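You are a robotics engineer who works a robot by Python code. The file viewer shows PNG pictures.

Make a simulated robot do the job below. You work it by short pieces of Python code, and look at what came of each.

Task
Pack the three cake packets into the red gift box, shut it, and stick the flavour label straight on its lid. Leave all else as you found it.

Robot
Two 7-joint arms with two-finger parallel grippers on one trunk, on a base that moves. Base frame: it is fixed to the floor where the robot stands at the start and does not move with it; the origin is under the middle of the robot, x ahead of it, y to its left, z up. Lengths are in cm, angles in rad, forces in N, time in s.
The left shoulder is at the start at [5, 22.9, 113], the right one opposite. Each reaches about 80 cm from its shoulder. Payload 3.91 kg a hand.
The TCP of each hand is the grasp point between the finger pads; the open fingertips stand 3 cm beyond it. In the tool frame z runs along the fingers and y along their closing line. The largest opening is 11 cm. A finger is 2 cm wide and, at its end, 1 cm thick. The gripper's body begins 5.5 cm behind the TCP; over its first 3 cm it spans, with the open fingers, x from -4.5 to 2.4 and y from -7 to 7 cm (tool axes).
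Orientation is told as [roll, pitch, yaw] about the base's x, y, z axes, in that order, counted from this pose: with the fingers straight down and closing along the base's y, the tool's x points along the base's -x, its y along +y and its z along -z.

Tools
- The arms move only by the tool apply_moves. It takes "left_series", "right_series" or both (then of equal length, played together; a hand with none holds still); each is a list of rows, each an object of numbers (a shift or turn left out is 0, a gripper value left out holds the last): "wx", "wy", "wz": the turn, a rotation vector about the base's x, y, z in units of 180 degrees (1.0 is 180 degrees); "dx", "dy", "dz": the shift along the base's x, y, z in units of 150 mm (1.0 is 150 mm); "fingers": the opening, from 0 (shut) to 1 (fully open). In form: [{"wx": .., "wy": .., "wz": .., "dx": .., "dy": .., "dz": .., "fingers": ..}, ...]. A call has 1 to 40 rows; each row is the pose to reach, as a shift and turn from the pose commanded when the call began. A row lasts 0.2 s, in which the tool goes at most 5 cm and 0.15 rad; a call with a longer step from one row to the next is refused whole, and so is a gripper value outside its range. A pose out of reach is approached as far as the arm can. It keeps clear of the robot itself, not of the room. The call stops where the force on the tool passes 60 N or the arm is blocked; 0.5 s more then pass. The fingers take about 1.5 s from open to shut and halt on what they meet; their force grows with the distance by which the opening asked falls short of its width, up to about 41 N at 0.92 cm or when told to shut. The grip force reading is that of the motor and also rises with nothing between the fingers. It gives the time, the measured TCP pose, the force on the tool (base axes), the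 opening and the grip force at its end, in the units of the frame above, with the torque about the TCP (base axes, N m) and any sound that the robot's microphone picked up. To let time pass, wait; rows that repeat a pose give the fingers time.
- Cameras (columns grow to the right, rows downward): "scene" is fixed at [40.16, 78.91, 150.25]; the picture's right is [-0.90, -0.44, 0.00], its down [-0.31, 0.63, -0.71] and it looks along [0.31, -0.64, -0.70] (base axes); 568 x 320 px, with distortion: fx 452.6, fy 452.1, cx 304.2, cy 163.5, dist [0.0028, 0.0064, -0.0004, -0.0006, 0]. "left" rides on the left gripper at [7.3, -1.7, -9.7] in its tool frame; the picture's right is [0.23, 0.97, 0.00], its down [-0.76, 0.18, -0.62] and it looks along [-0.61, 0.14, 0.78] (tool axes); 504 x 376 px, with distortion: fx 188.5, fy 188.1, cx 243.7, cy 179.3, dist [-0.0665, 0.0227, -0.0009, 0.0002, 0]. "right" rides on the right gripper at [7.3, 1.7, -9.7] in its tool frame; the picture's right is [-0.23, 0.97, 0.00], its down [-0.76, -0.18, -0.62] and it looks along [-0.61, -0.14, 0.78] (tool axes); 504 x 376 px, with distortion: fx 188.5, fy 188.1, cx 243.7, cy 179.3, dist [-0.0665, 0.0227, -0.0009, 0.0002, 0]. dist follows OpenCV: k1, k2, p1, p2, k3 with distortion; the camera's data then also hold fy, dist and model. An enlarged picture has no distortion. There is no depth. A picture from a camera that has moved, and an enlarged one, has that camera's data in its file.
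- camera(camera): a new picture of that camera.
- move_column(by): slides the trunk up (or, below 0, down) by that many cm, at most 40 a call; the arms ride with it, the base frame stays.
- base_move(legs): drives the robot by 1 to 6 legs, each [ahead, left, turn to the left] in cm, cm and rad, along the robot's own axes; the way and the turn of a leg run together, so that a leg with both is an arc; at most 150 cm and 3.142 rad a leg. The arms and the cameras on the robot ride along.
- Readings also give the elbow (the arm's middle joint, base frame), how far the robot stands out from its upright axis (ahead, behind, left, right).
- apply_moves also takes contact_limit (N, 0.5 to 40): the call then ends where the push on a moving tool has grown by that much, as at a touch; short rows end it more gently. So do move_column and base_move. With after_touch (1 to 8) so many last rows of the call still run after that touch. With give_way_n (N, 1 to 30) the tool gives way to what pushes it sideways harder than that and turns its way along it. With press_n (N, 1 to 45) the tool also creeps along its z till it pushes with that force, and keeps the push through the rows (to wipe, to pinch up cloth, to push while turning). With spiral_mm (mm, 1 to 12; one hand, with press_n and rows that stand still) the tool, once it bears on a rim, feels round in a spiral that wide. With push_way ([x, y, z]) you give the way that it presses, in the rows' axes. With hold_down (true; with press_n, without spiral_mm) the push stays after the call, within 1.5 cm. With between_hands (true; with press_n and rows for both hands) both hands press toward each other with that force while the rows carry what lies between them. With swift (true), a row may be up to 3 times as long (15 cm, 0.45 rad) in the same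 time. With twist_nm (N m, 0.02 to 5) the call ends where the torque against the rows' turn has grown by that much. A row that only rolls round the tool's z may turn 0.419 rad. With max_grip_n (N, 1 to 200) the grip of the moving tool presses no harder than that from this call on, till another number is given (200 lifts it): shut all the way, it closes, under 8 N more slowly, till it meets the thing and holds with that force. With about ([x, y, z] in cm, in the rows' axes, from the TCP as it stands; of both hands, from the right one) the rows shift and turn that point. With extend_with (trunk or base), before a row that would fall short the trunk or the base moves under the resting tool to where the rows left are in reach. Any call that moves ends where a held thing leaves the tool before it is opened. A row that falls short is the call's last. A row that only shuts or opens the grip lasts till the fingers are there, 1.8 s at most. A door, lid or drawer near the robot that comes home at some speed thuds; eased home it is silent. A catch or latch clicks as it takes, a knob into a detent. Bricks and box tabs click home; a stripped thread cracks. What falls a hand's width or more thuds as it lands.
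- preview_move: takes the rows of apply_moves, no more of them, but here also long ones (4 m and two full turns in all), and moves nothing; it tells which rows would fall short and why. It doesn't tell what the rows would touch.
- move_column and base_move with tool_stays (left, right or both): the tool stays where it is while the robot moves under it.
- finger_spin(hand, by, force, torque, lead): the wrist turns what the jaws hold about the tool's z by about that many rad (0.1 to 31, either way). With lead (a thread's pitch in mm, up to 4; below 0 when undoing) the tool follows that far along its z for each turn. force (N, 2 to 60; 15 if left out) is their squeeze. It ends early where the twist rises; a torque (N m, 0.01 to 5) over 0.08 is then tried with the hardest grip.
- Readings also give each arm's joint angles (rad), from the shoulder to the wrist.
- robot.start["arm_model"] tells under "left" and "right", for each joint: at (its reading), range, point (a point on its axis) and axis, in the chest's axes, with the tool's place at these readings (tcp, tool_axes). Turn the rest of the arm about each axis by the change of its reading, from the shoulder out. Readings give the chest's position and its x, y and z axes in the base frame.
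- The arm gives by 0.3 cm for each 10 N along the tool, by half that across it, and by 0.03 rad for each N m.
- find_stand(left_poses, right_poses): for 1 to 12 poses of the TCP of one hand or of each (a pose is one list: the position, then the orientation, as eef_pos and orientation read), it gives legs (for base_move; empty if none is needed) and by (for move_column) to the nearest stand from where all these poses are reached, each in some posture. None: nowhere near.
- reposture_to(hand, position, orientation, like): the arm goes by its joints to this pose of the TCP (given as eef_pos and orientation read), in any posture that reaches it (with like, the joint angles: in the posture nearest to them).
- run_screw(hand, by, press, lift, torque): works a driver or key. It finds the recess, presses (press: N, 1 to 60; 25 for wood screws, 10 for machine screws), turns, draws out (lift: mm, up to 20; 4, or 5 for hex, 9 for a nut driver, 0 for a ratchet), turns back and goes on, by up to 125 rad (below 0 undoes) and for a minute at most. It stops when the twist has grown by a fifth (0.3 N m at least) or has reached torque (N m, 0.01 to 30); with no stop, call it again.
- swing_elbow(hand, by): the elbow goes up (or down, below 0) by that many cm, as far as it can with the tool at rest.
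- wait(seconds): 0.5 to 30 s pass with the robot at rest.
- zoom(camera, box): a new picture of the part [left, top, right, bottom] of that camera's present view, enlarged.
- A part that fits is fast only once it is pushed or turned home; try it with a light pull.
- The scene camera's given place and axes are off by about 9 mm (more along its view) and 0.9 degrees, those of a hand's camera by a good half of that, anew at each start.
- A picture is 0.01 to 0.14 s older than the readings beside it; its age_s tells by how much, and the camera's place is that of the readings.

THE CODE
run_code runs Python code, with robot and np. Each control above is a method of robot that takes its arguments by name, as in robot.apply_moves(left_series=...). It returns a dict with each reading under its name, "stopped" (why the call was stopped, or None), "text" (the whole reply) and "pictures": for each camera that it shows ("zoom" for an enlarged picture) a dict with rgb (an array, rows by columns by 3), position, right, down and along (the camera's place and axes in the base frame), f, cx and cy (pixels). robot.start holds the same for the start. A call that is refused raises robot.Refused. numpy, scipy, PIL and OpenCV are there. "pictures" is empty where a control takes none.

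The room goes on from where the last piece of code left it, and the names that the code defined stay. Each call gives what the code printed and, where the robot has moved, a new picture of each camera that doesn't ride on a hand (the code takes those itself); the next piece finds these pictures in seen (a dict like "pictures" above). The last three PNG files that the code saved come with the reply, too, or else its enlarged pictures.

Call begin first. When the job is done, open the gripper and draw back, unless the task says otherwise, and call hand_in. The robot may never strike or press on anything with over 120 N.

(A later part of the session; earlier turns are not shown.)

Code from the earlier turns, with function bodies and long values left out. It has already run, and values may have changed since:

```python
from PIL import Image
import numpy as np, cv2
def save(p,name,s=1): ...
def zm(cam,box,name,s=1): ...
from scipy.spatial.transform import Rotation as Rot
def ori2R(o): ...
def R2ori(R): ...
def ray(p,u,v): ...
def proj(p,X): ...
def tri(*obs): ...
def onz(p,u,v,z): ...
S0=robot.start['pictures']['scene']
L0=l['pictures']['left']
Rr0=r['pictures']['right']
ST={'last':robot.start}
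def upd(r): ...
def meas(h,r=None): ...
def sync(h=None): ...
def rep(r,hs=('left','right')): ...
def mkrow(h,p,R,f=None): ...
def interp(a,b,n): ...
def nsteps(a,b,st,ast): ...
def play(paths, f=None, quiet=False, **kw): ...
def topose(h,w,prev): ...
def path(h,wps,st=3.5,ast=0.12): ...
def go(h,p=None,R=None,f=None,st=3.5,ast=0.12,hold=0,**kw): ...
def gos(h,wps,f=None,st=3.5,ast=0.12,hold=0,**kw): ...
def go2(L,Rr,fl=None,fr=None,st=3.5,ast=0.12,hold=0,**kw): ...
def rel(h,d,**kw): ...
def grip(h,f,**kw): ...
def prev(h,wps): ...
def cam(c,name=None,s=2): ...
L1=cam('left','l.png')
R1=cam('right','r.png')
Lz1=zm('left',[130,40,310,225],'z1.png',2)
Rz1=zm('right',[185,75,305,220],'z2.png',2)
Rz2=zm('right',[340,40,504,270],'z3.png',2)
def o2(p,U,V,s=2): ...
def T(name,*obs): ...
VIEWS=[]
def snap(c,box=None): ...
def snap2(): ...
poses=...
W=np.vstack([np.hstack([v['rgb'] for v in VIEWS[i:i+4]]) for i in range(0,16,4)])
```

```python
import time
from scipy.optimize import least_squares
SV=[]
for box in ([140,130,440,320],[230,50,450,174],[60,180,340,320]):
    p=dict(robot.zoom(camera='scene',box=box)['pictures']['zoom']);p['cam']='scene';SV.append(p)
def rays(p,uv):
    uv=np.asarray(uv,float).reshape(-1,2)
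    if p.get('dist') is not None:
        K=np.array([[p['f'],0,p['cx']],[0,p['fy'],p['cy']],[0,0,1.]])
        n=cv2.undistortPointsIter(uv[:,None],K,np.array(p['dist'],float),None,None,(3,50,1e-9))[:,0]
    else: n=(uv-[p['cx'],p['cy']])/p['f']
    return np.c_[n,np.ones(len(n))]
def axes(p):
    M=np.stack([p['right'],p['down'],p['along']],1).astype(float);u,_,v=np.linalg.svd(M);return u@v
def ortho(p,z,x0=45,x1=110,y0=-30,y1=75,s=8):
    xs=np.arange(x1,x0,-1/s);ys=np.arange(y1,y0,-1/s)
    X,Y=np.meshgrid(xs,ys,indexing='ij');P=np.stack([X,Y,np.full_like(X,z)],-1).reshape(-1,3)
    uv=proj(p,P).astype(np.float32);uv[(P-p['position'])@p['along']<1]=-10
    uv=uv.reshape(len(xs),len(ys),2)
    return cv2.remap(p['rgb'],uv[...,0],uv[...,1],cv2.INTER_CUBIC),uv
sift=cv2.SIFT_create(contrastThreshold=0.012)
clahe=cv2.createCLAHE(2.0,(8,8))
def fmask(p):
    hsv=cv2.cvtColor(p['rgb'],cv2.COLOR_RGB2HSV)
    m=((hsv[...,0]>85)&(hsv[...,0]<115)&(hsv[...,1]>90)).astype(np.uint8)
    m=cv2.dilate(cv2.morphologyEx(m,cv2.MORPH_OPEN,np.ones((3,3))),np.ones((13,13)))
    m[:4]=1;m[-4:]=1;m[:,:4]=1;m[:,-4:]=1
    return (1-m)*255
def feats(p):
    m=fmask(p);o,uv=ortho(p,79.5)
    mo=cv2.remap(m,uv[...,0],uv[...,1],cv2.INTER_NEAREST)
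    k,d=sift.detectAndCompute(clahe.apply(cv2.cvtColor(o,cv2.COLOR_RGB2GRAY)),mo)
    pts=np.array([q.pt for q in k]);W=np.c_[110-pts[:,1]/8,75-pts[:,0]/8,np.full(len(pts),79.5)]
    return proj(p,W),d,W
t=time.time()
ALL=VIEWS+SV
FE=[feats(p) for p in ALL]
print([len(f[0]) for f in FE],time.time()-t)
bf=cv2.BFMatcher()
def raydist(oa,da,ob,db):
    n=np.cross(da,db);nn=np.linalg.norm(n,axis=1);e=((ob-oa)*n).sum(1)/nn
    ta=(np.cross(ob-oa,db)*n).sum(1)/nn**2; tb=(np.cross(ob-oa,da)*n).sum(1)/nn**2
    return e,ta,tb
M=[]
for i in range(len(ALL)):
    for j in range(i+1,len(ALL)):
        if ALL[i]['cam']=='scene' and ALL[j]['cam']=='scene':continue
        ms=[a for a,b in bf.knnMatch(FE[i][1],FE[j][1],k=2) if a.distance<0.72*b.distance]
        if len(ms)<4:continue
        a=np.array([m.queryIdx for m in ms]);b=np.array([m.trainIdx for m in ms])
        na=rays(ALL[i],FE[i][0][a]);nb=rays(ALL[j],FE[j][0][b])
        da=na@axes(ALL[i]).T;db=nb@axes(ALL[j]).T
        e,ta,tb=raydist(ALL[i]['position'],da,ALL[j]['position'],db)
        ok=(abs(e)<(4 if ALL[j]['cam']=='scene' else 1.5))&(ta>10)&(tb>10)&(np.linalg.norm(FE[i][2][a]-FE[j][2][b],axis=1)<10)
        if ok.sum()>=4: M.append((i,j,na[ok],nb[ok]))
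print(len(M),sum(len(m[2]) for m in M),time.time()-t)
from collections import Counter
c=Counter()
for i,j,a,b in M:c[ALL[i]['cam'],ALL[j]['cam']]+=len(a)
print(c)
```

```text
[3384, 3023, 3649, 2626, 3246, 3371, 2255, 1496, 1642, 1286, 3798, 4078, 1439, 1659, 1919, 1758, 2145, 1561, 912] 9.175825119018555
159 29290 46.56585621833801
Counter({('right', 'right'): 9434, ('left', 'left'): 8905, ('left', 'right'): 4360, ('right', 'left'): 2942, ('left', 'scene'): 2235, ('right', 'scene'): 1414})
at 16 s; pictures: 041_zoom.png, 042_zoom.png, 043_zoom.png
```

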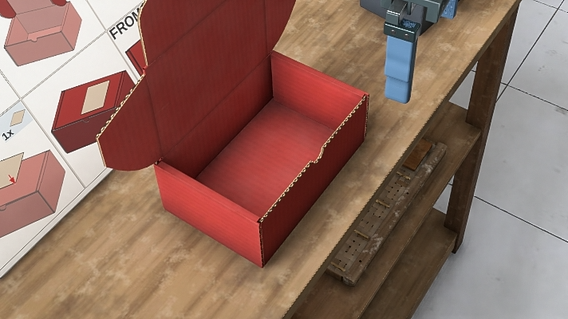

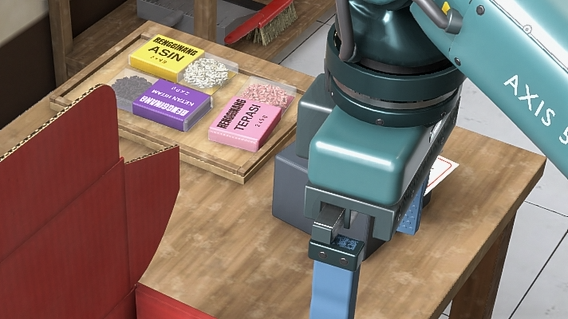

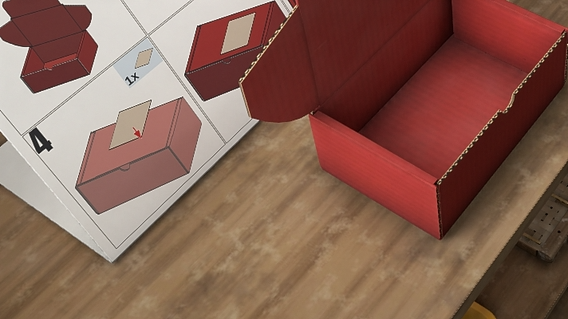

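```python
CI={'left':0,'right':1,'scene':2}
rng=np.random.default_rng(0)
I=[];J=[];NA=[];NB=[]
for i,j,a,b in M:
    k=rng.permutation(len(a))[:90];I+=[i]*len(k);J+=[j]*len(k);NA.append(a[k]);NB.append(b[k])
I=np.array(I);J=np.array(J);NA=np.vstack(NA);NB=np.vstack(NB)
AX=np.array([axes(p) for p in ALL]);PO=np.array([p['position'] for p in ALL]);CC=np.array([CI[p['cam']] for p in ALL])
nv=len(VIEWS)
def model(x):
    d=x[:18].reshape(3,6)[CC].copy()
    d[:nv]+=x[19:].reshape(nv,6)
    A=AX@Rot.from_rotvec(d[:,3:]).as_matrix();O=PO+np.einsum('nij,nj->ni',AX,d[:,:3])
    return O[I],np.einsum('nij,nj->ni',A[I],NA),O[J],np.einsum('nij,nj->ni',A[J],NB)
def res(x,onp):
    oa,da,ob,db=model(x);e,ta,tb=raydist(oa,da,ob,db)
    z=x[18];pa=oa+da*((z-oa[:,2])/da[:,2])[:,None];pb=ob+db*((z-ob[:,2])/db[:,2])[:,None]
    pr=(x[:18].reshape(3,6)/np.array([.6,.6,.6,.012,.012,.012])).ravel()
    pv=(x[19:].reshape(nv,6)/np.array([.04,.04,.04,.002,.002,.002])).ravel()
    return np.r_[e[~onp]/0.1,((pa-pb)[onp,:2]/0.15).ravel(),pr,pv]
x=np.zeros(19+6*nv);x[18]=79.5
onp=np.zeros(len(I),bool)
def rob(r,n):
    r=r.copy();r[:n]=np.sign(r[:n])*np.sqrt(np.log1p(r[:n]**2))*0.5;return r
for it in range(3):
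    s=least_squares(lambda x:rob(res(x,onp),len(I)+onp.sum()),x,max_nfev=15);x=s.x
    oa,da,ob,db=model(x);e,ta,tb=raydist(oa,da,ob,db);P=oa+da*ta[:,None]
    zz=P[:,2];h,b=np.histogram(zz,np.arange(75,84,0.1));z0=b[h.argmax()]+.05
    if it==0:x[18]=z0
    onp=(abs(zz-x[18])<0.5)&(abs(e)<0.3)
    print(it,np.median(abs(e)),z0,x[18],onp.mean());print(np.round(x[:18].reshape(3,6)*[1,1,1,57.3,57.3,57.3],2))
print(np.round(x[19:].reshape(nv,6).std(0)*[1,1,1,57.3,57.3,57.3],3))
A=np.c_[P[onp,0]-70,P[onp,1]-10,np.ones(onp.sum())];print(np.round(np.linalg.lstsq(A,zz[onp],rcond=None)[0],4))
```

```text
0 0.023209075320652747 78.04999999999983 78.04999999999983 0.8477119279819955
[[ 0.23  0.04 -0.45 -0.34  0.46 -0.25]
 [ 0.32 -0.13  0.5  -0.29 -0.31  0.03]
 [-0.06 -0.06  0.08  1.84 -0.73  0.01]]
1 0.018322314860733442 77.94999999999983 77.98612213551583 0.8720513461698758
[[ 0.43 -0.01 -0.21 -0.2   0.29 -0.05]
 [ 0.62 -0.55  0.81 -0.38 -0.39  0.26]
 [-0.6  -0.68  0.59  1.39 -0.37 -0.08]]
2 0.018403113556614076 77.94999999999983 77.98499769421983 0.8721347003417521
[[ 0.44 -0.01 -0.21 -0.2   0.29 -0.04]
 [ 0.62 -0.56  0.81 -0.38 -0.39  0.27]
 [-0.6  -0.7   0.59  1.38 -0.37 -0.08]]
[0.03 0.03 0.04 0.06 0.05 0.06]
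[-0.   -0.   77.99]
at 16 s; pictures: none, as the robot has not moved
```

```python
CAL={c:x[:18].reshape(3,6)[k].copy() for c,k in CI.items()}
def fix(p,c):
    if p.get('fixed'): return p
    q=dict(p);A=axes(p);d=CAL[c];q['position']=np.array(p['position'])+A@d[:3];B=A@Rot.from_rotvec(d[3:]).as_matrix()
    q['right'],q['down'],q['along']=B.T;q['fixed']=True;q['cam']=c;return q
def cam(c,name=None,s=2):
    p=fix(robot.camera(camera=c)['pictures'][c],c)
    if name: save(p,name,s)
    return p
def zm(c,box,name=None,s=2):
    p=fix(robot.zoom(camera=c,box=[int(round(b)) for b in box])['pictures']['zoom'],c)
    if name: save(p,name,s)
    return p
S0=fix(S0,'scene');L0=fix(L0,'left');L1=fix(L1,'left');Lz1=fix(Lz1,'left');Rr0=fix(Rr0,'right');R1=fix(R1,'right');Rz1=fix(Rz1,'right');Rz2=fix(Rz2,'right')
VIEWS=[fix(p,p['cam']) for p in VIEWS];SV=[fix(p,'scene') for p in SV]
ZT=78.0
def Z(name,p,U,V,z,s=2):
    X=onz(*o2(p,U,V,s),z);print(name,X);return X
T('FRtop',(Lz1,363,116),(Rz2,652,122))
T('FRbot',(Lz1,402,53),(Rz2,569,84))
T('FLbot',(Lz1,755,201),(Rz2,947,38))
T('BRtop',(Lz1,340,345),(Rz2,553,343))
T('BLtop in',(Lz1,655,443),(Rz2,880,310))
T('BL floor',(Lz1,655,369),(Rz2,784,255))
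T('lid R top',(Lz1,291,511),(Rz2,705,481))
T('notchR',(Lz1,558,192),(Rz2,843,101))
T('notchL',(Lz1,597,208),(Rz2,893,96))
T('label FL',(Rz1,641,69),(L0,72,189))
T('label BL',(Rz1,613,324),(L0,89,288),(L1,126,135))
T('label FR',(Rz1,418,68),(Rr0,505,400))
Z('table FR',R1,294,130,78);Z('table BR',R1,413,428,78);Z('table front',R1,1000,38,78);Z('table FL',L1,793,232,78)
Z('table back',R1,650,411,78)
Z('leg foot',Rr0,441,172,0);Z('leg foot',Rr0,820,131,0)
Z('wall foot',L0,637,205,0);Z('wall foot',L0,755,0,0)
Z('base bit',VIEWS[9],115,35,2,1);Z('base bit',VIEWS[9],57,57,10,1)
def grid(o,name,x1,y1,s,step=5):
    o=o.copy()
    for xx in np.arange(np.floor(x1/step)*step,x1-o.shape[0]/s,-step):
        v=int(round((x1-xx)*s));cv2.line(o,(0,v),(8,v),(0,255,0),1);cv2.putText(o,'%g'%xx,(10,v+4),0,0.4,(0,255,0),1)
        for yy in np.arange(np.floor(y1/step)*step,y1-o.shape[1]/s,-step):
            cv2.drawMarker(o,(int(round((y1-yy)*s)),v),(0,255,0),0,5)
    for yy in np.arange(np.floor(y1/step)*step,y1-o.shape[1]/s,-step):
        u=int(round((y1-yy)*s));cv2.putText(o,'%g'%yy,(u-8,12),0,0.4,(0,255,0),1)
    Image.fromarray(o).save(name)
o,_=ortho(S0,78,40,120,-40,90,8);grid(o,'o1.png',120,90,8,10)
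o,_=ortho(Rz1,81.5,72,106,-34,0,25);grid(o,'o2.png',106,0,25,5)
```

```text
FRtop [62.6  19.74 86.14] [0.05 0.05]
FRbot [62.57 19.81 78.07] [0.07 0.07]
FLbot [65.12 41.1  78.58] [0.16 0.16]
BRtop [76.21 18.02 86.38] [0.07 0.07]
BLtop in [78.77 38.88 86.35] [0.15 0.15]
BL floor [78.57 38.71 78.61] [0.15 0.15]
lid R top [76.48 19.06 99.5 ] [0.01 0.01]
notchR [63.95 29.41 85.91] [0.11 0.11]
notchL [64.12 31.51 86.22] [0.14 0.14]
label FL [59.52 -2.78 85.26] [0.03 0.03]
label BL [68.96 -5.23 85.44] [0.17 0.1  0.11]
label FR [ 57.87 -10.26  84.65] [0.02 0.02]
table FR [ 51.67 -25.56  78.  ]
table BR [101.76 -32.45  78.  ]
table front [60.48 38.41 78.  ]
table FL [64.24 73.93 78.  ]
table back [108.37  11.71  78.  ]
leg foot [ 53.19 -23.86   0.  ]
leg foot [65.57 74.11  0.  ]
wall foot [66.97 79.32  0.  ]
wall foot [18.22 84.6   0.  ]
base bit [  8.44 -12.4    2.  ]
base bit [  4.   -26.67  10.  ]
at 16 s; pictures: o1.png, o2.png
```

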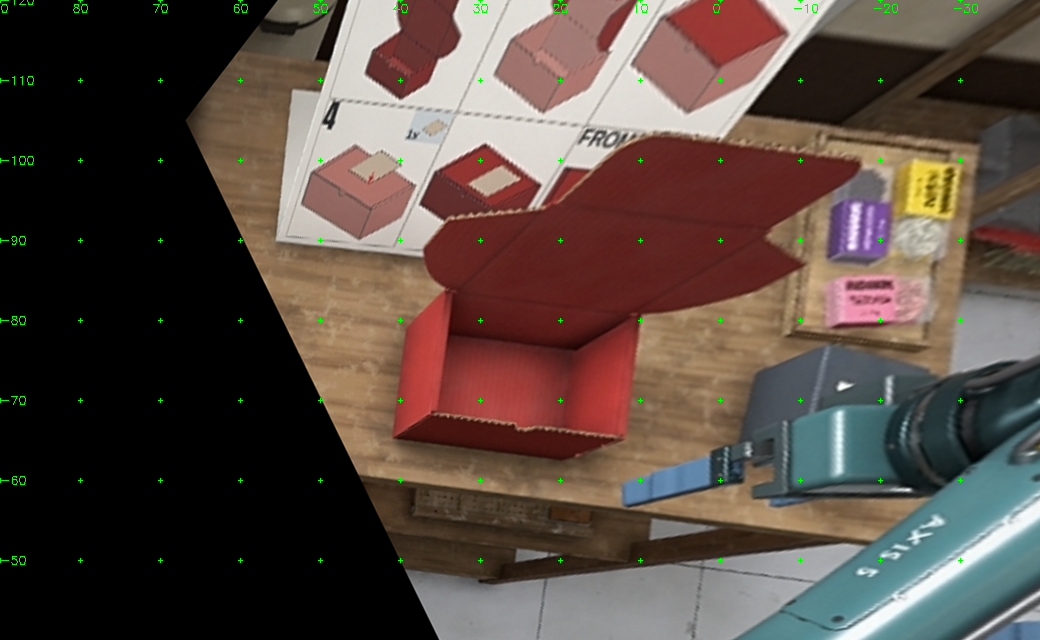

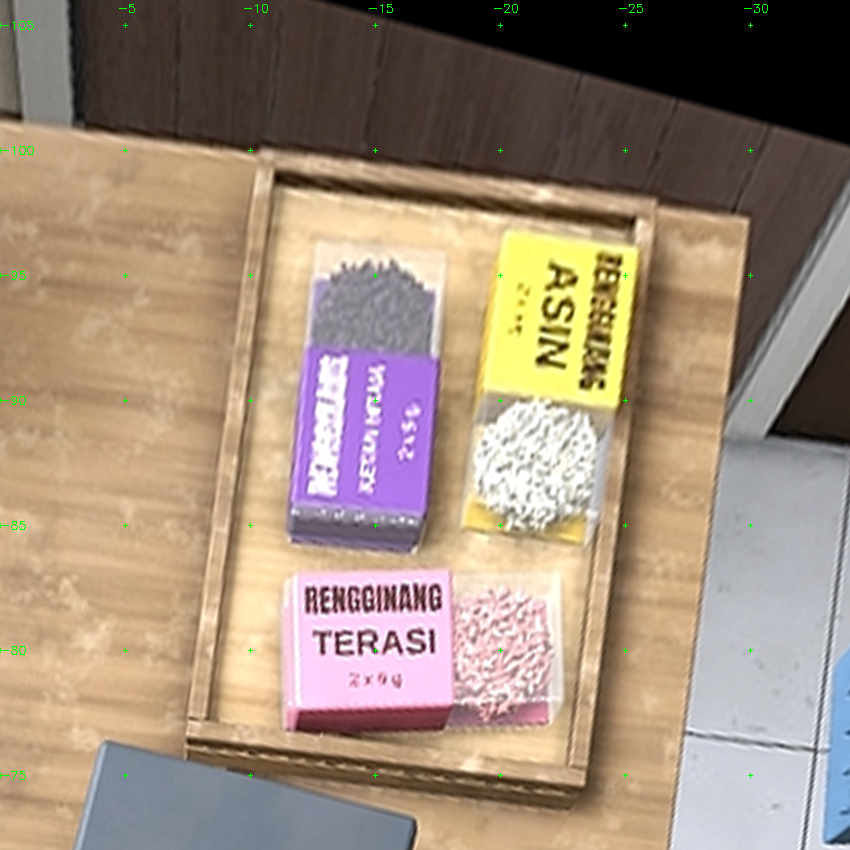

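```python
go('right',[46,-12,108],[0,0.6,0])
Rb=cam('right','r.png')
o,_=ortho(Rb,10,-40,70,-60,60,8);grid(o,'o1.png',70,60,8,10)
for hand,ps in (('right',[[80.5,-17,82,0,0,1.45],[91,-14.5,82,0,0,-0.1],[92,-22.5,82,0,0,-0.15],[71,25,82,0,0,-0.12],[71,35,82,0,0,-0.12]]),):
    print(robot.find_stand(right_poses=ps))
print(robot.find_stand(right_poses=[[80.5,-17,82,0,0,1.45],[91,-14.5,82,0,0,-0.1],[92,-22.5,82,0,0,-0.15]]))
```

```text
t=17.7 stopped=None
 right pos=[45.93, -12.18, 107.98] ori=[0.003, 0.595, 0.003] F=[0.1, -0.5, -1.3] T=[0.01, -0.01, 0.02] w=11.0 gf=0.1 elbow=[33.09, -30.66, 122.11] 
  right joints allow a turn about the tool's z of: [5.585, -0.698]
{'stopped': None, 'text': 'legs: [[22.5, 0.0, 0.0], [0.0, 0.0, 1.047]]\nby: -10.0', 'legs': [[22.5, 0.0, 0.0], [0.0, 0.0, 1.047]], 'by': -10.0, 'pictures': {}}
{'stopped': None, 'text': 'legs: [[22.5, -7.5, 0.0], [0.0, 0.0, 1.047]]\nby: 0.0', 'legs': [[22.5, -7.5, 0.0], [0.0, 0.0, 1.047]], 'by': 0.0, 'pictures': {}}
at 18 s; pictures: scene, r.png, o1.png
```

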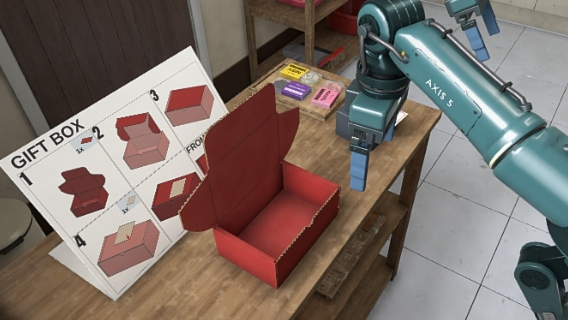

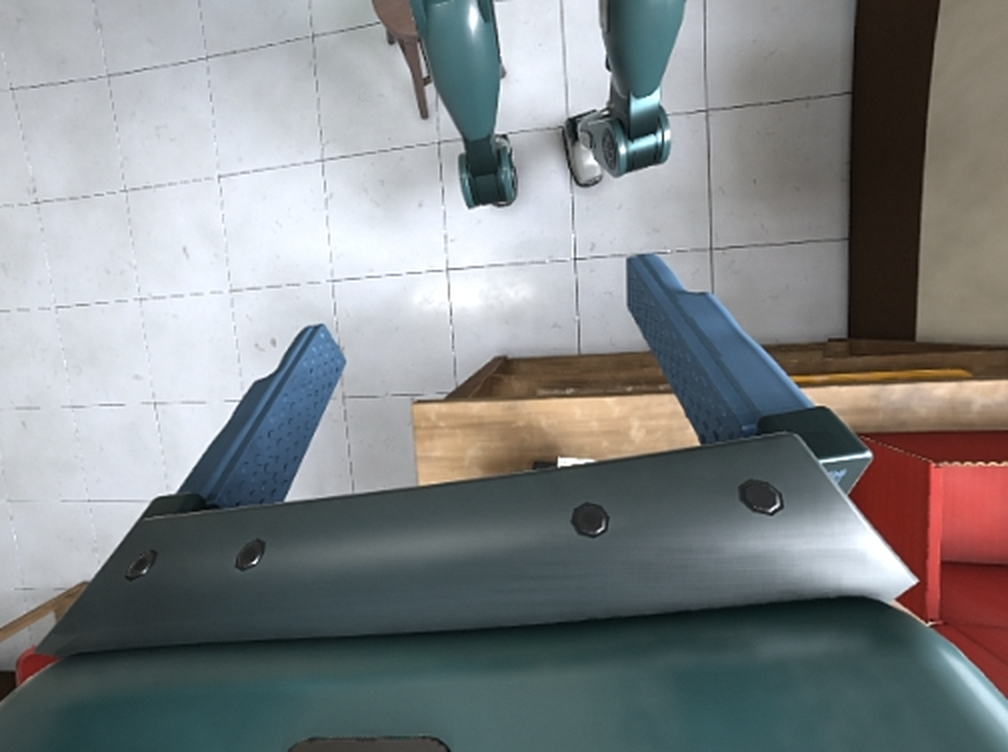

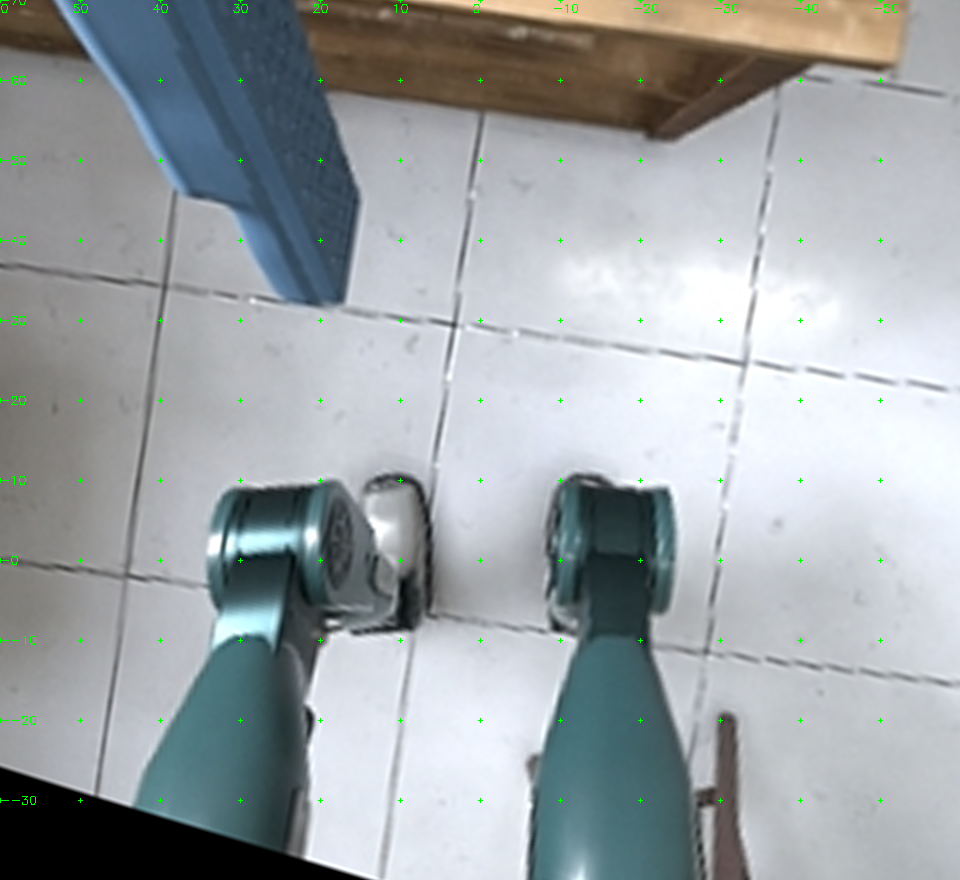

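```python
go('right',[36,-35,100],[0.25,0.6,0])
Rb2=cam('right','r.png')
prev('left',[([35,38,108],[0,0,0]),([25,42,100],[0,0,0])])
```

```text
t=19.8 stopped=None
 right pos=[35.79, -34.87, 99.78] ori=[0.255, 0.596, 0.003] F=[-0.2, 0.1, 0.2] T=[-0.01, 0.01, 0.02] w=11.0 gf=0.1 elbow=[18.23, -50.57, 117.01] 
  right joints allow a turn about the tool's z of: [5.585, -0.524]
every row is in reach
at 20 s; pictures: scene, r.png
```

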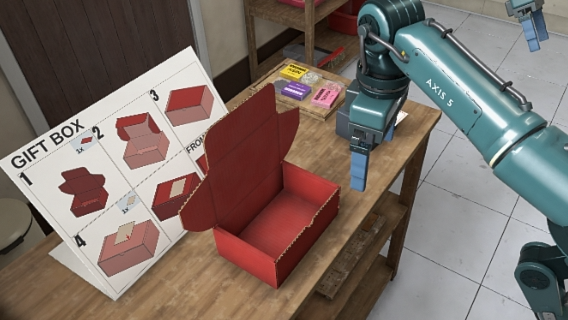

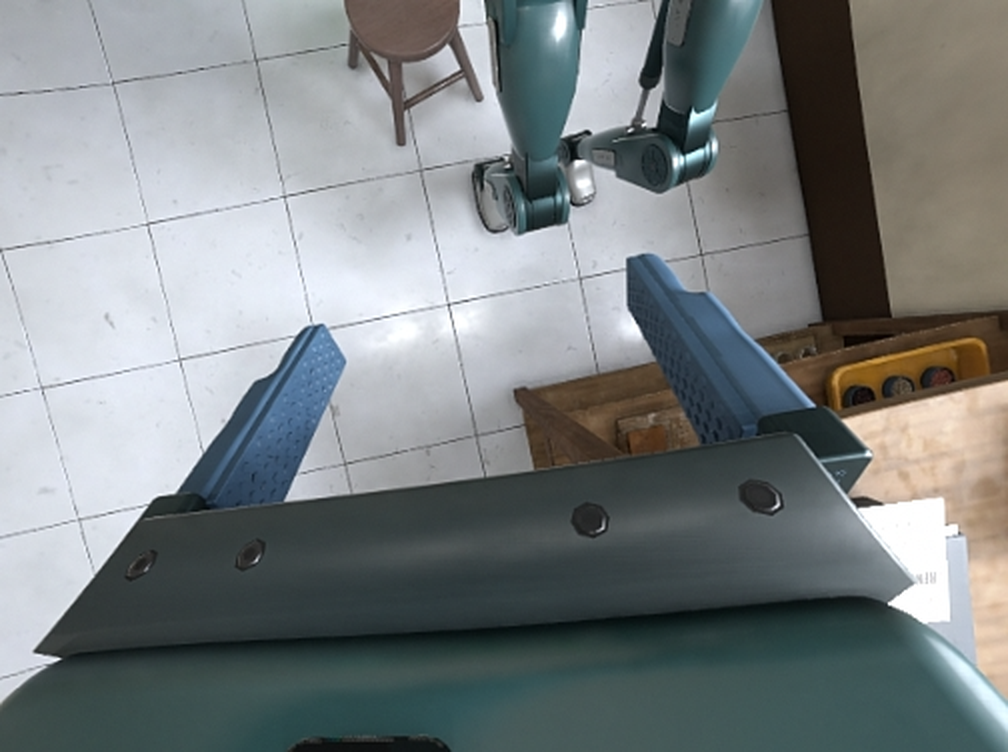

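```python
T('left knee hub',(Rb,609,146),(Rb2,655,162))
T('right knee front',(Rb,490,205),(Rb2,543,229))
go2(([25,42,102],[0,0,0]),([36,-28,106],[0,0,0]))
print(ST['last']['text'])
```

```text
left knee hub [15.21  9.01 45.04] [0.11 0.11]
right knee front [ 20.64 -14.76  44.8 ] [0.19 0.19]
t=22.2 stopped=None
 left pos=[25.01, 41.89, 102.14] ori=[-0.001, -0.002, -0.001] F=[0.4, 0.3, 0.2] T=[0.0, 0.02, 0.01] w=11.0 gf=0.2 elbow=[-0.82, 53.35, 110.89]
 right pos=[35.88, -27.97, 105.93] ori=[0.002, -0.003, 0.006] F=[0.1, -0.3, 0.6] T=[-0.04, 0.01, 0.0] w=11.0 gf=0.1 elbow=[16.43, -50.47, 120.02] 
  left joints allow a turn about the tool's z of: [3.491, -2.443] | right joints allow a turn about the tool's z of: [5.236, -0.698]
t: 22.2
left_eef_pos: [25.01, 41.89, 102.14]
left_orientation: [-0.001, -0.002, -0.001]
left_ft_force: [0.4, 0.3, 0.2]
left_torque: [0.0, 0.02, 0.01]
left_grip_width: 11.0
left_finger_force: 0.2
left_joint angles: [1.834, 1.831, -1.436, 2.286, 1.782, -1.904, 0.485]
left_elbow: [-0.82, 53.35, 110.89]
right_eef_pos: [35.88, -27.97, 105.93]
right_orientation: [0.002, -0.003, 0.006]
right_ft_force: [0.1, -0.3, 0.6]
right_torque: [-0.04, 0.01, 0.0]
right_grip_width: 11.0
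right_finger_force: 0.1
right_joint angles: [2.225, 1.161, -1.873, 2.105, -1.201, 1.702, -2.218]
right_elbow: [16.43, -50.47, 120.02]
left joints allow a turn about the tool's z of: [3.491, -2.443]
right joints allow a turn about the tool's z of: [5.236, -0.698]
trunk travel left (down, up): [-34.5, 15.8]
robot x, y, heading: [0.08, -0.32, 0.001]
stands out: [40.6, 29.5, 59.4, 57.2]
chest position: [0.01, -0.04, 111.99]
chest axes: [[1.0, -0.0001, 0.0], [0.0001, 1.0, 0.0001], [0.0, -0.0001, 1.0]]
at 22 s; pictures: scene
```

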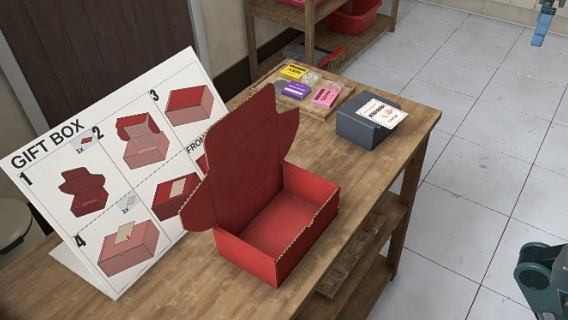

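```python
prev('left',[([22,42,85],[0,0,0]),([14,42,75],[0,0,0])])
gos('left',[([22,42,85],[0,0,0]),([14,42,75],[0,0,0])])
r=upd(robot.base_move(legs=[[12,13,0],[13.5,0,0]]));sync();print(r['stopped'],r['robot x, y, heading'])
r=upd(robot.base_move(legs=[[0,0,0.15]]));sync();print(r['text'])
```

```text
every row is in reach
t=24.5 stopped=None
 left pos=[13.94, 41.99, 75.16] ori=[0.001, 0.001, 0.001] F=[0.0, 1.2, 0.1] T=[0.01, 0.01, -0.02] w=11.0 gf=0.0 elbow=[-7.94, 51.0, 112.41] 
  left joints allow a turn about the tool's z of: [3.84, -2.967]
None [25.28, 12.96, 0.003]
t: 28.6
left_eef_pos: [32.66, 56.94, 75.19]
left_orientation: [0.0, 0.0, 0.151]
left_ft_force: [0.1, 0.8, 0.8]
left_torque: [0.03, 0.03, 0.0]
left_grip_width: 11.0
left_finger_force: 0.0
left_joint angles: [1.422, 2.049, -2.279, 2.337, 0.96, -0.948, 0.463]
left_elbow: [9.58, 62.67, 112.37]
right_eef_pos: [64.81, -8.91, 105.91]
right_orientation: [0.003, 0.001, 0.157]
right_ft_force: [-0.1, 0.3, 0.4]
right_torque: [0.0, -0.04, -0.02]
right_grip_width: 11.0
right_finger_force: 0.0
right_joint angles: [2.231, 1.161, -1.88, 2.101, -1.197, 1.7, -2.22]
right_elbow: [49.34, -34.44, 120.55]
trunk travel left (down, up): [-34.0, 16.3]
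robot x, y, heading: [25.54, 13.24, 0.154]
stands out: [40.6, 29.5, 57.8, 57.2]
chest position: [25.15, 13.31, 111.99]
chest axes: [[0.9885, 0.1513, 0.0], [-0.1513, 0.9885, 0.0001], [0.0, -0.0001, 1.0]]
at 29 s; pictures: scene
```

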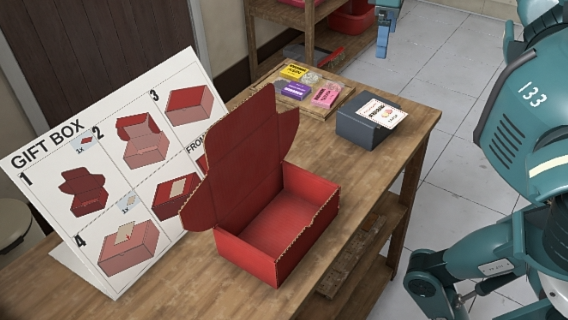

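```python
def center_box(p,pts,m=6):
    uv=proj(p,pts);a=uv.min(0)-m;b=uv.max(0)+m
    return [max(0,a[0]),max(0,a[1]),min(p['rgb'].shape[1],b[0]),min(p['rgb'].shape[0],b[1])]
def look(c,pts,name=None,m=6,s=2):
    p=cam(c);return zm(c,center_box(p,pts,m),name,s)
TRAY=[[77,-8,80],[101,-10,80],[99,-28,80],[75,-25,80]]
go('right',[78,-17,101],[0,0.0,0.1],hold=1)
A1=look('right',TRAY,'z1.png')
go('right',[84,-8,99],[-0.25,0.0,0.0],hold=1)
A2=look('right',TRAY,'z2.png')
```

```text
t=30.2 stopped=None
 right pos=[78.15, -16.89, 100.96] ori=[-0.003, -0.003, 0.101] F=[1.1, -0.8, 0.6] T=[0.03, 0.0, 0.01] w=11.0 gf=0.1 elbow=[52.11, -32.51, 118.88] 
  right joints allow a turn about the tool's z of: [5.585, -0.349]
t=31.5 stopped=None
 right pos=[83.98, -7.87, 98.98] ori=[-0.25, 0.004, 0.0] F=[0.1, 0.3, -0.5] T=[0.03, -0.01, -0.01] w=11.0 gf=0.0 elbow=[60.31, -21.45, 120.15] 
  right joints allow a turn about the tool's z of: [5.411, -0.524]
at 31 s; pictures: scene, z1.png, z2.png
```

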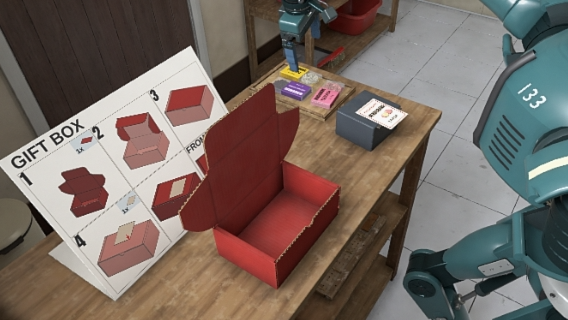

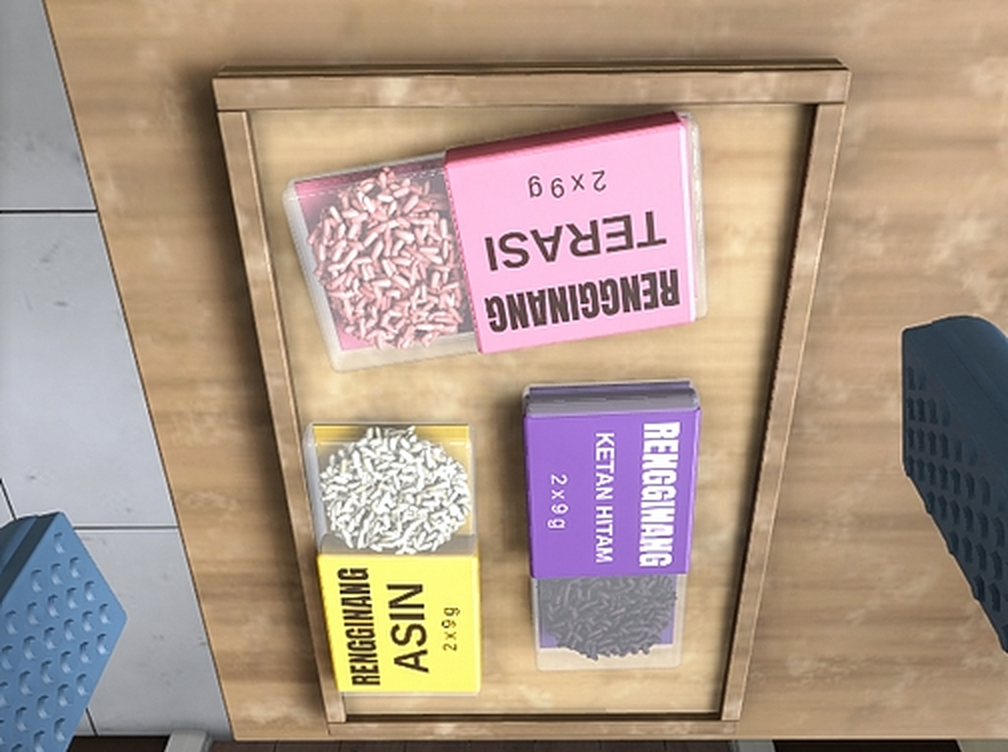

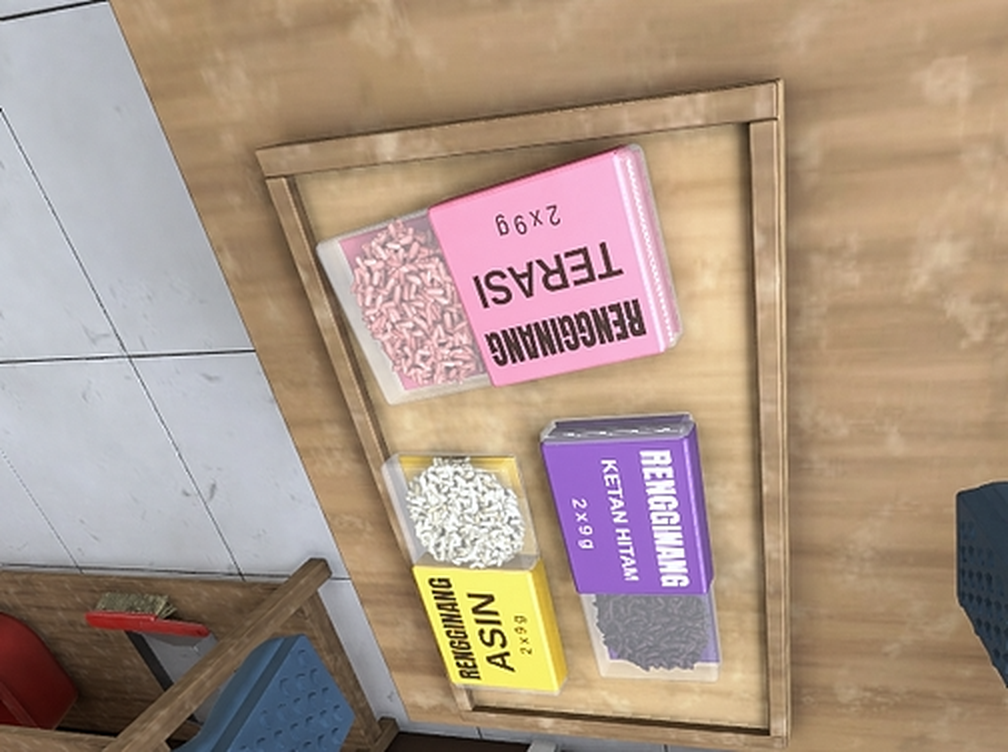

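```python
T('pink sleeve far mid',(A1,481,352),(A2,495,387))
T('pink sleeve far left',(A1,695,321),(A2,664,350))
T('pink sleeve near mid',(A1,445,161),(A2,429,210))
T('pink near left',(A1,683,122),(A2,617,150))
T('purple sleeve far R',(A1,533,577),(A2,577,594))
T('purple sleeve far L',(A1,685,573),(A2,706,592))
T('yellow sleeve near R',(A1,319,555),(A2,414,568))
T('yellow far R',(A1,338,690),(A2,456,684))
T('tray near L top',(A1,851,71),(A2,780,81))
T('tray near R top',(A1,213,77),(A2,257,150))
T('tray inner near L top',(A1,818,104),(A2,750,122))
T('tray inner far L top',(A1,722,720),(A2,768,736))
T('pink sleeve far mid old',(A1,481,352),(Rz1,419,545))
T('purple sleeve far R old',(A1,533,577),(Rz1,466,638))
o,_=ortho(A1,81.3,72,104,-32,-4,30);grid(o,'o1.png',104,-4,30,2)
o,_=ortho(A2,81.3,72,104,-32,-4,30);grid(o,'o2.png',104,-4,30,2)
```

```text
pink sleeve far mid [ 84.24 -18.36  80.38] [0.11 0.11]
pink sleeve far left [ 84.   -11.92  80.59] [0.08 0.08]
pink sleeve near mid [ 78.69 -18.47  80.33] [0.14 0.14]
pink near left [ 78.52 -12.05  80.37] [0.09 0.09]
purple sleeve far R [ 92.78 -17.86  80.63] [0.12 0.12]
purple sleeve far L [ 93.39 -12.5   80.39] [0.02 0.02]
yellow sleeve near R [ 91.04 -25.22  80.33] [0.12 0.12]
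yellow far R [ 97.72 -26.24  80.07] [0.11 0.11]
tray near L top [78.1  -7.47 79.36] [0.06 0.06]
tray near R top [ 75.98 -24.31  79.37] [0.12 0.12]
tray inner near L top [78.77 -8.36 79.58] [0.09 0.09]
tray inner far L top [101.4  -11.25  80.05] [0.09 0.09]
pink sleeve far mid old [ 84.1  -18.3   80.44] [0.01 0.01]
purple sleeve far R old [ 92.75 -17.8   80.53] [0.04 0.04]
at 31 s; pictures: o1.png, o2.png
```

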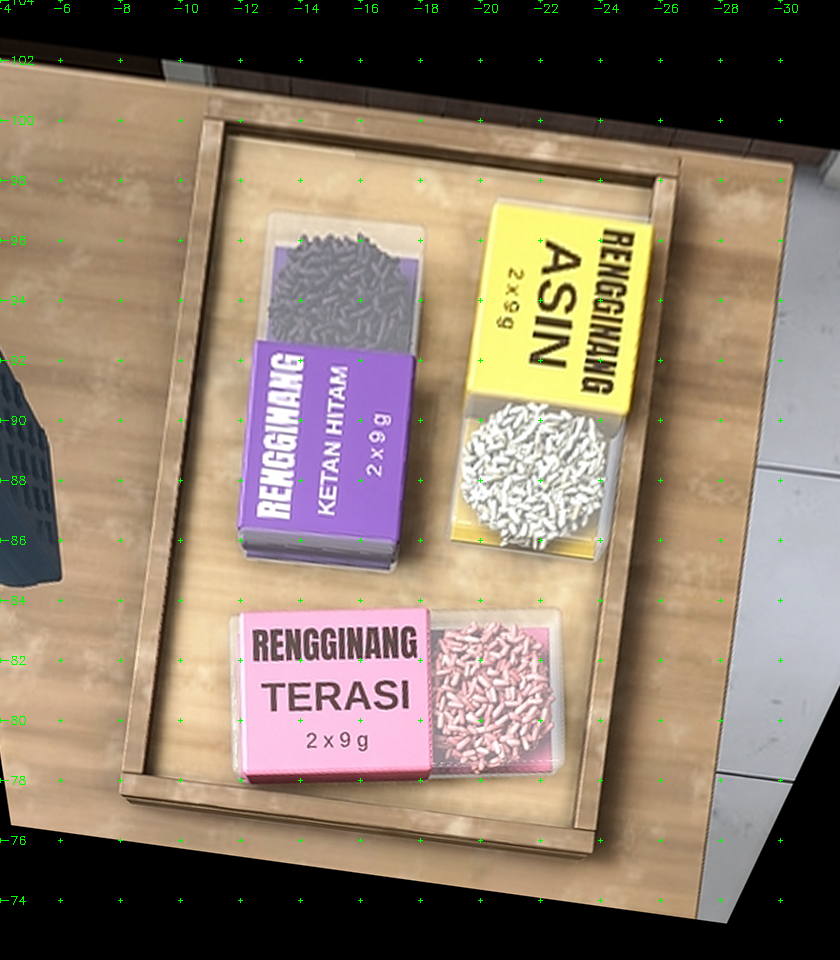

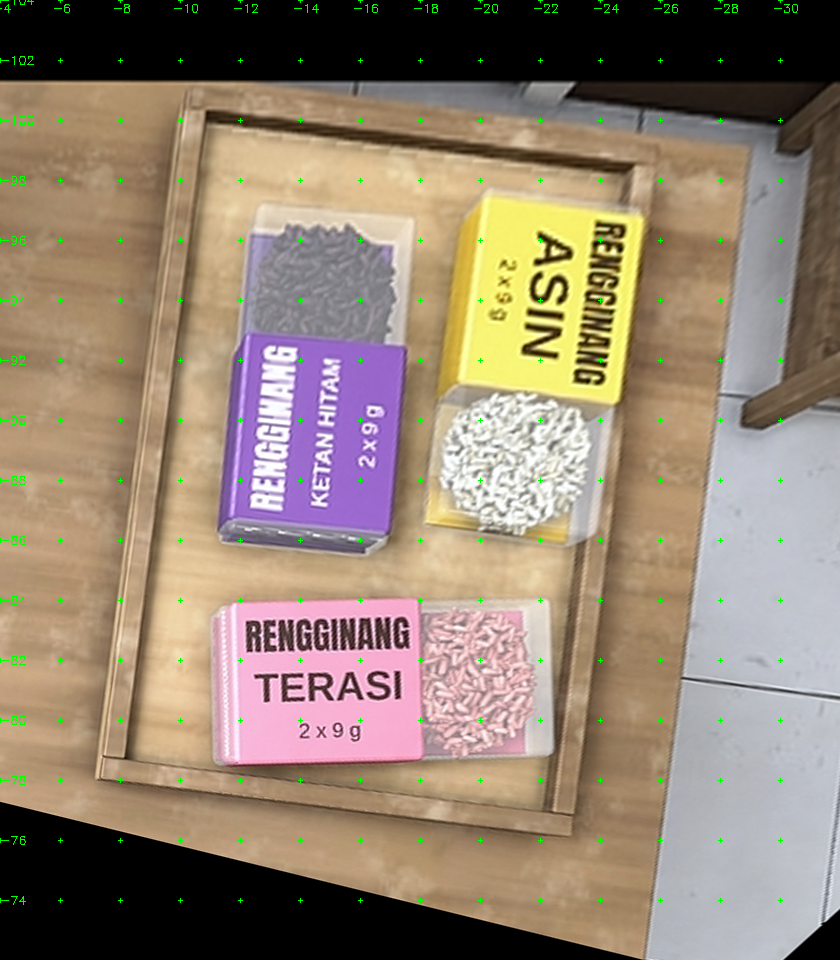

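```python
o,_=ortho(A1,80.45,72,104,-32,-4,30);grid(o,'o1.png',104,-4,30,2)
BOX=[[62,19,86],[65,42,86],[79,47,99],[76,11,99],[77,19,107],[79,39,107],[62,19,78],[65,42,78]]
gos('right',[([74,-4,104],[0,0,0.1]),([62,22,104],[0,-0.35,0.2])],hold=1)
B1=look('right',BOX,'z1.png')
go('right',[62,6,100],[0.1,-0.5,0.7],hold=1)
B2=look('right',BOX,'z2.png')
```

```text
t=34.6 stopped=None
 right pos=[62.24, 22.14, 104.0] ori=[0.001, -0.351, 0.199] F=[-0.1, 0.3, -0.6] T=[0.02, 0.0, -0.04] w=11.0 gf=0.0 elbow=[60.14, -8.12, 128.51] 
  right joints allow a turn about the tool's z of: [4.887, -1.396]
t=36.2 stopped=None
 right pos=[62.01, 5.95, 99.88] ori=[0.1, -0.503, 0.703] F=[0.2, -0.4, -0.5] T=[0.01, -0.01, -0.01] w=11.0 gf=0.0 elbow=[53.26, -31.09, 119.63] 
  right joints allow a turn about the tool's z of: [5.236, -0.698]
at 36 s; pictures: scene, o1.png, z1.png, z2.png
```

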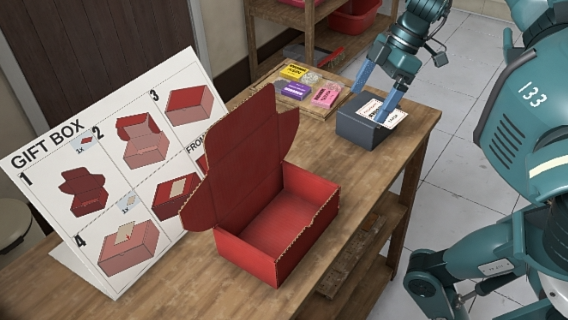

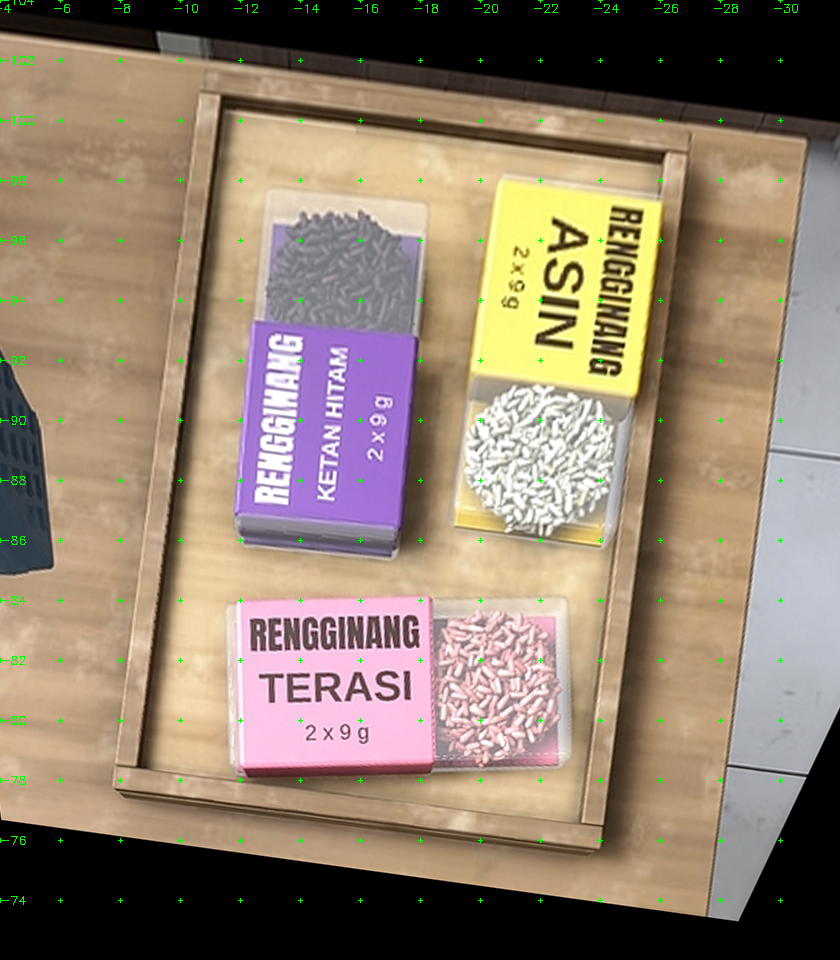

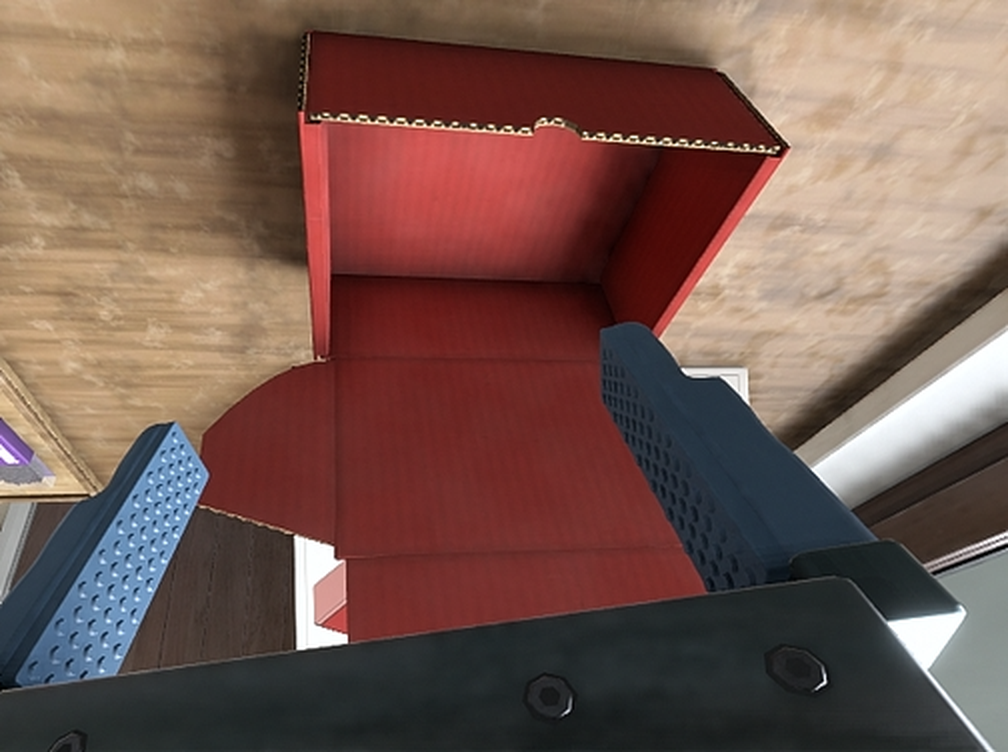

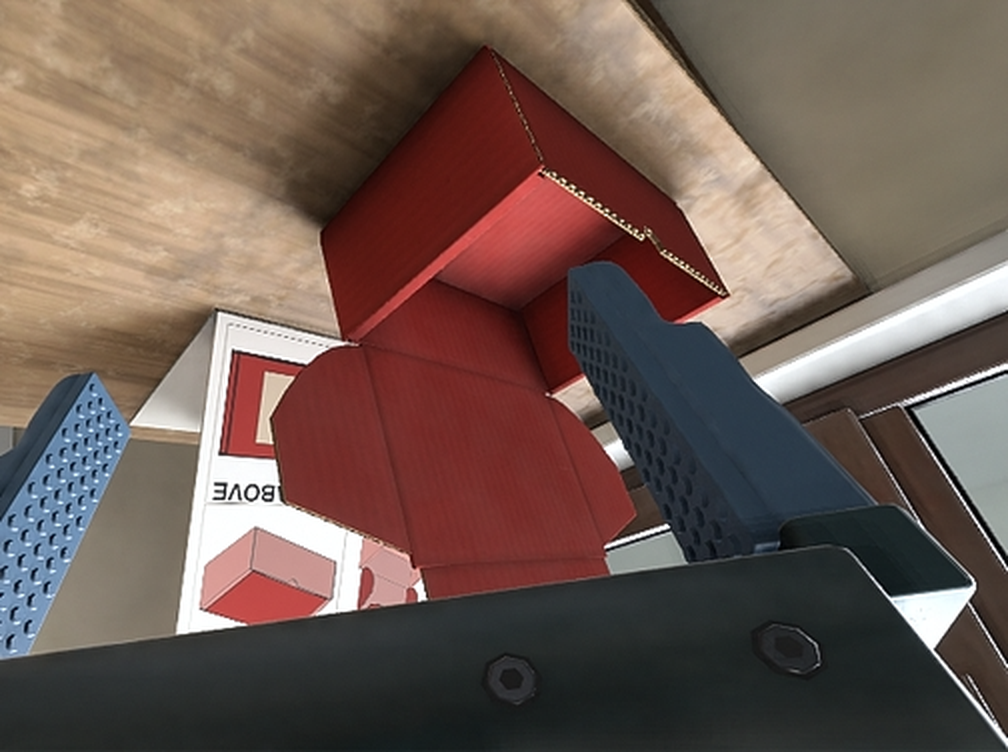

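```python
a=T('FRtop',(B1,301,111),(B2,541,166),(Lz1,363,116),(Rz2,652,122))
b=T('FLtop',(B1,790,148),(B2,729,295),(Lz1,768,272))
c=T('BRtop',(B1,314,356),(B2,342,341),(Lz1,340,345),(Rz2,553,343))
T('floor BL',(B1,600,283),(B2,520,311),(Lz1,655,369),(Rz2,784,255))
T('lid R top',(B1,336,558),(B2,414,568),(Lz1,291,511),(Rz2,705,481))
T('lid L top',(B2,605,556),(Lz1,643,601))
T('Rflap tip top',(B1,199,505),(B2,283,503))
T('Rflap tip bot',(B1,203,434),(B2,272,420))
T('Lflap tip top',(B2,636,514),(Lz1,750,587))
T('Lflap tip bot',(B2,617,468),(Lz1,746,534))
psi=np.arctan2((b-a)[1],(b-a)[0])-np.pi/2;print(psi,np.linalg.norm(b-a),np.arctan2((c-a)[1],(c-a)[0]))
def planeview(p,O,ex,ey,xr,yr,s=30):
    xs=np.arange(xr[0],xr[1],1/s);ys=np.arange(yr[1],yr[0],-1/s)
    Y,X=np.meshgrid(ys,xs,indexing='ij');P=(np.array(O)+X[...,None]*ex+Y[...,None]*ey).reshape(-1,3)
    uv=proj(p,P).astype(np.float32).reshape(len(ys),len(xs),2)
    o=cv2.remap(p['rgb'],uv[...,0],uv[...,1],cv2.INTER_CUBIC)
    for xx in range(int(np.ceil(xr[0])),int(xr[1])+1):
        for yy in range(int(np.ceil(yr[0])),int(yr[1])+1):
            if xx%2==0 and yy%2==0: cv2.drawMarker(o,(int(round((xx-xr[0])*s)),int(round((yr[1]-yy)*s))),(0,255,0),0,5)
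        if xx%2==0:cv2.putText(o,str(xx),(int((xx-xr[0])*s)-8,12),0,0.4,(0,255,0),1)
    for yy in range(int(np.ceil(yr[0])),int(yr[1])+1):
        if yy%2==0:cv2.putText(o,str(yy),(2,int((yr[1]-yy)*s)+4),0,0.4,(0,255,0),1)
    return o
def setbox(o,psi_):
    global BO,PSI,EU,EV,EZ,RB
    PSI=psi_;BO=np.array([o[0],o[1],78.0]);EU=np.array([np.cos(PSI),np.sin(PSI),0]);EV=np.array([-np.sin(PSI),np.cos(PSI),0]);EZ=np.array([0,0,1.]);RB=np.stack([EU,EV,EZ],1)
setbox((a+b)/2,psi);print(BO,PSI)
def W(u,v,h): return BO+u*EU+v*EV+h*EZ
def Bx(X): return (np.array(X)-BO)@RB
Image.fromarray(planeview(B1,W(0,0,8.2),-EV,EU,(-14,14),(-3,17))).save('o1.png')
Image.fromarray(planeview(Lz1,W(13.8,0,0),-EV,EZ,(-19,19),(4,31),25)).save('o2.png')
```

```text
FRtop [62.5  19.78 86.17] [0.17 0.05 0.03 0.13]
FLtop [65.07 41.3  86.31] [0.04 0.11 0.09]
BRtop [76.25 17.96 86.22] [0.27 0.18 0.03 0.18]
floor BL [78.51 38.74 78.56] [0.13 0.04 0.08 0.23]
lid R top [76.4  19.09 99.59] [0.11 0.16 0.02 0.1 ]
lid L top [78.73 38.31 99.66] [0.13 0.13]
Rflap tip top [75.84 12.14 96.27] [0.1 0.1]
Rflap tip bot [75.32 12.03 92.21] [0.17 0.17]
Lflap tip top [79.49 45.36 96.52] [0.07 0.07]
Lflap tip bot [79.36 45.26 92.46] [0.17 0.17]
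-0.11882655647105977 21.674662186807595 -0.13157704293207273
[63.79 30.54 78.  ] -0.11882655647105977
at 36 s; pictures: o1.png, o2.png
```

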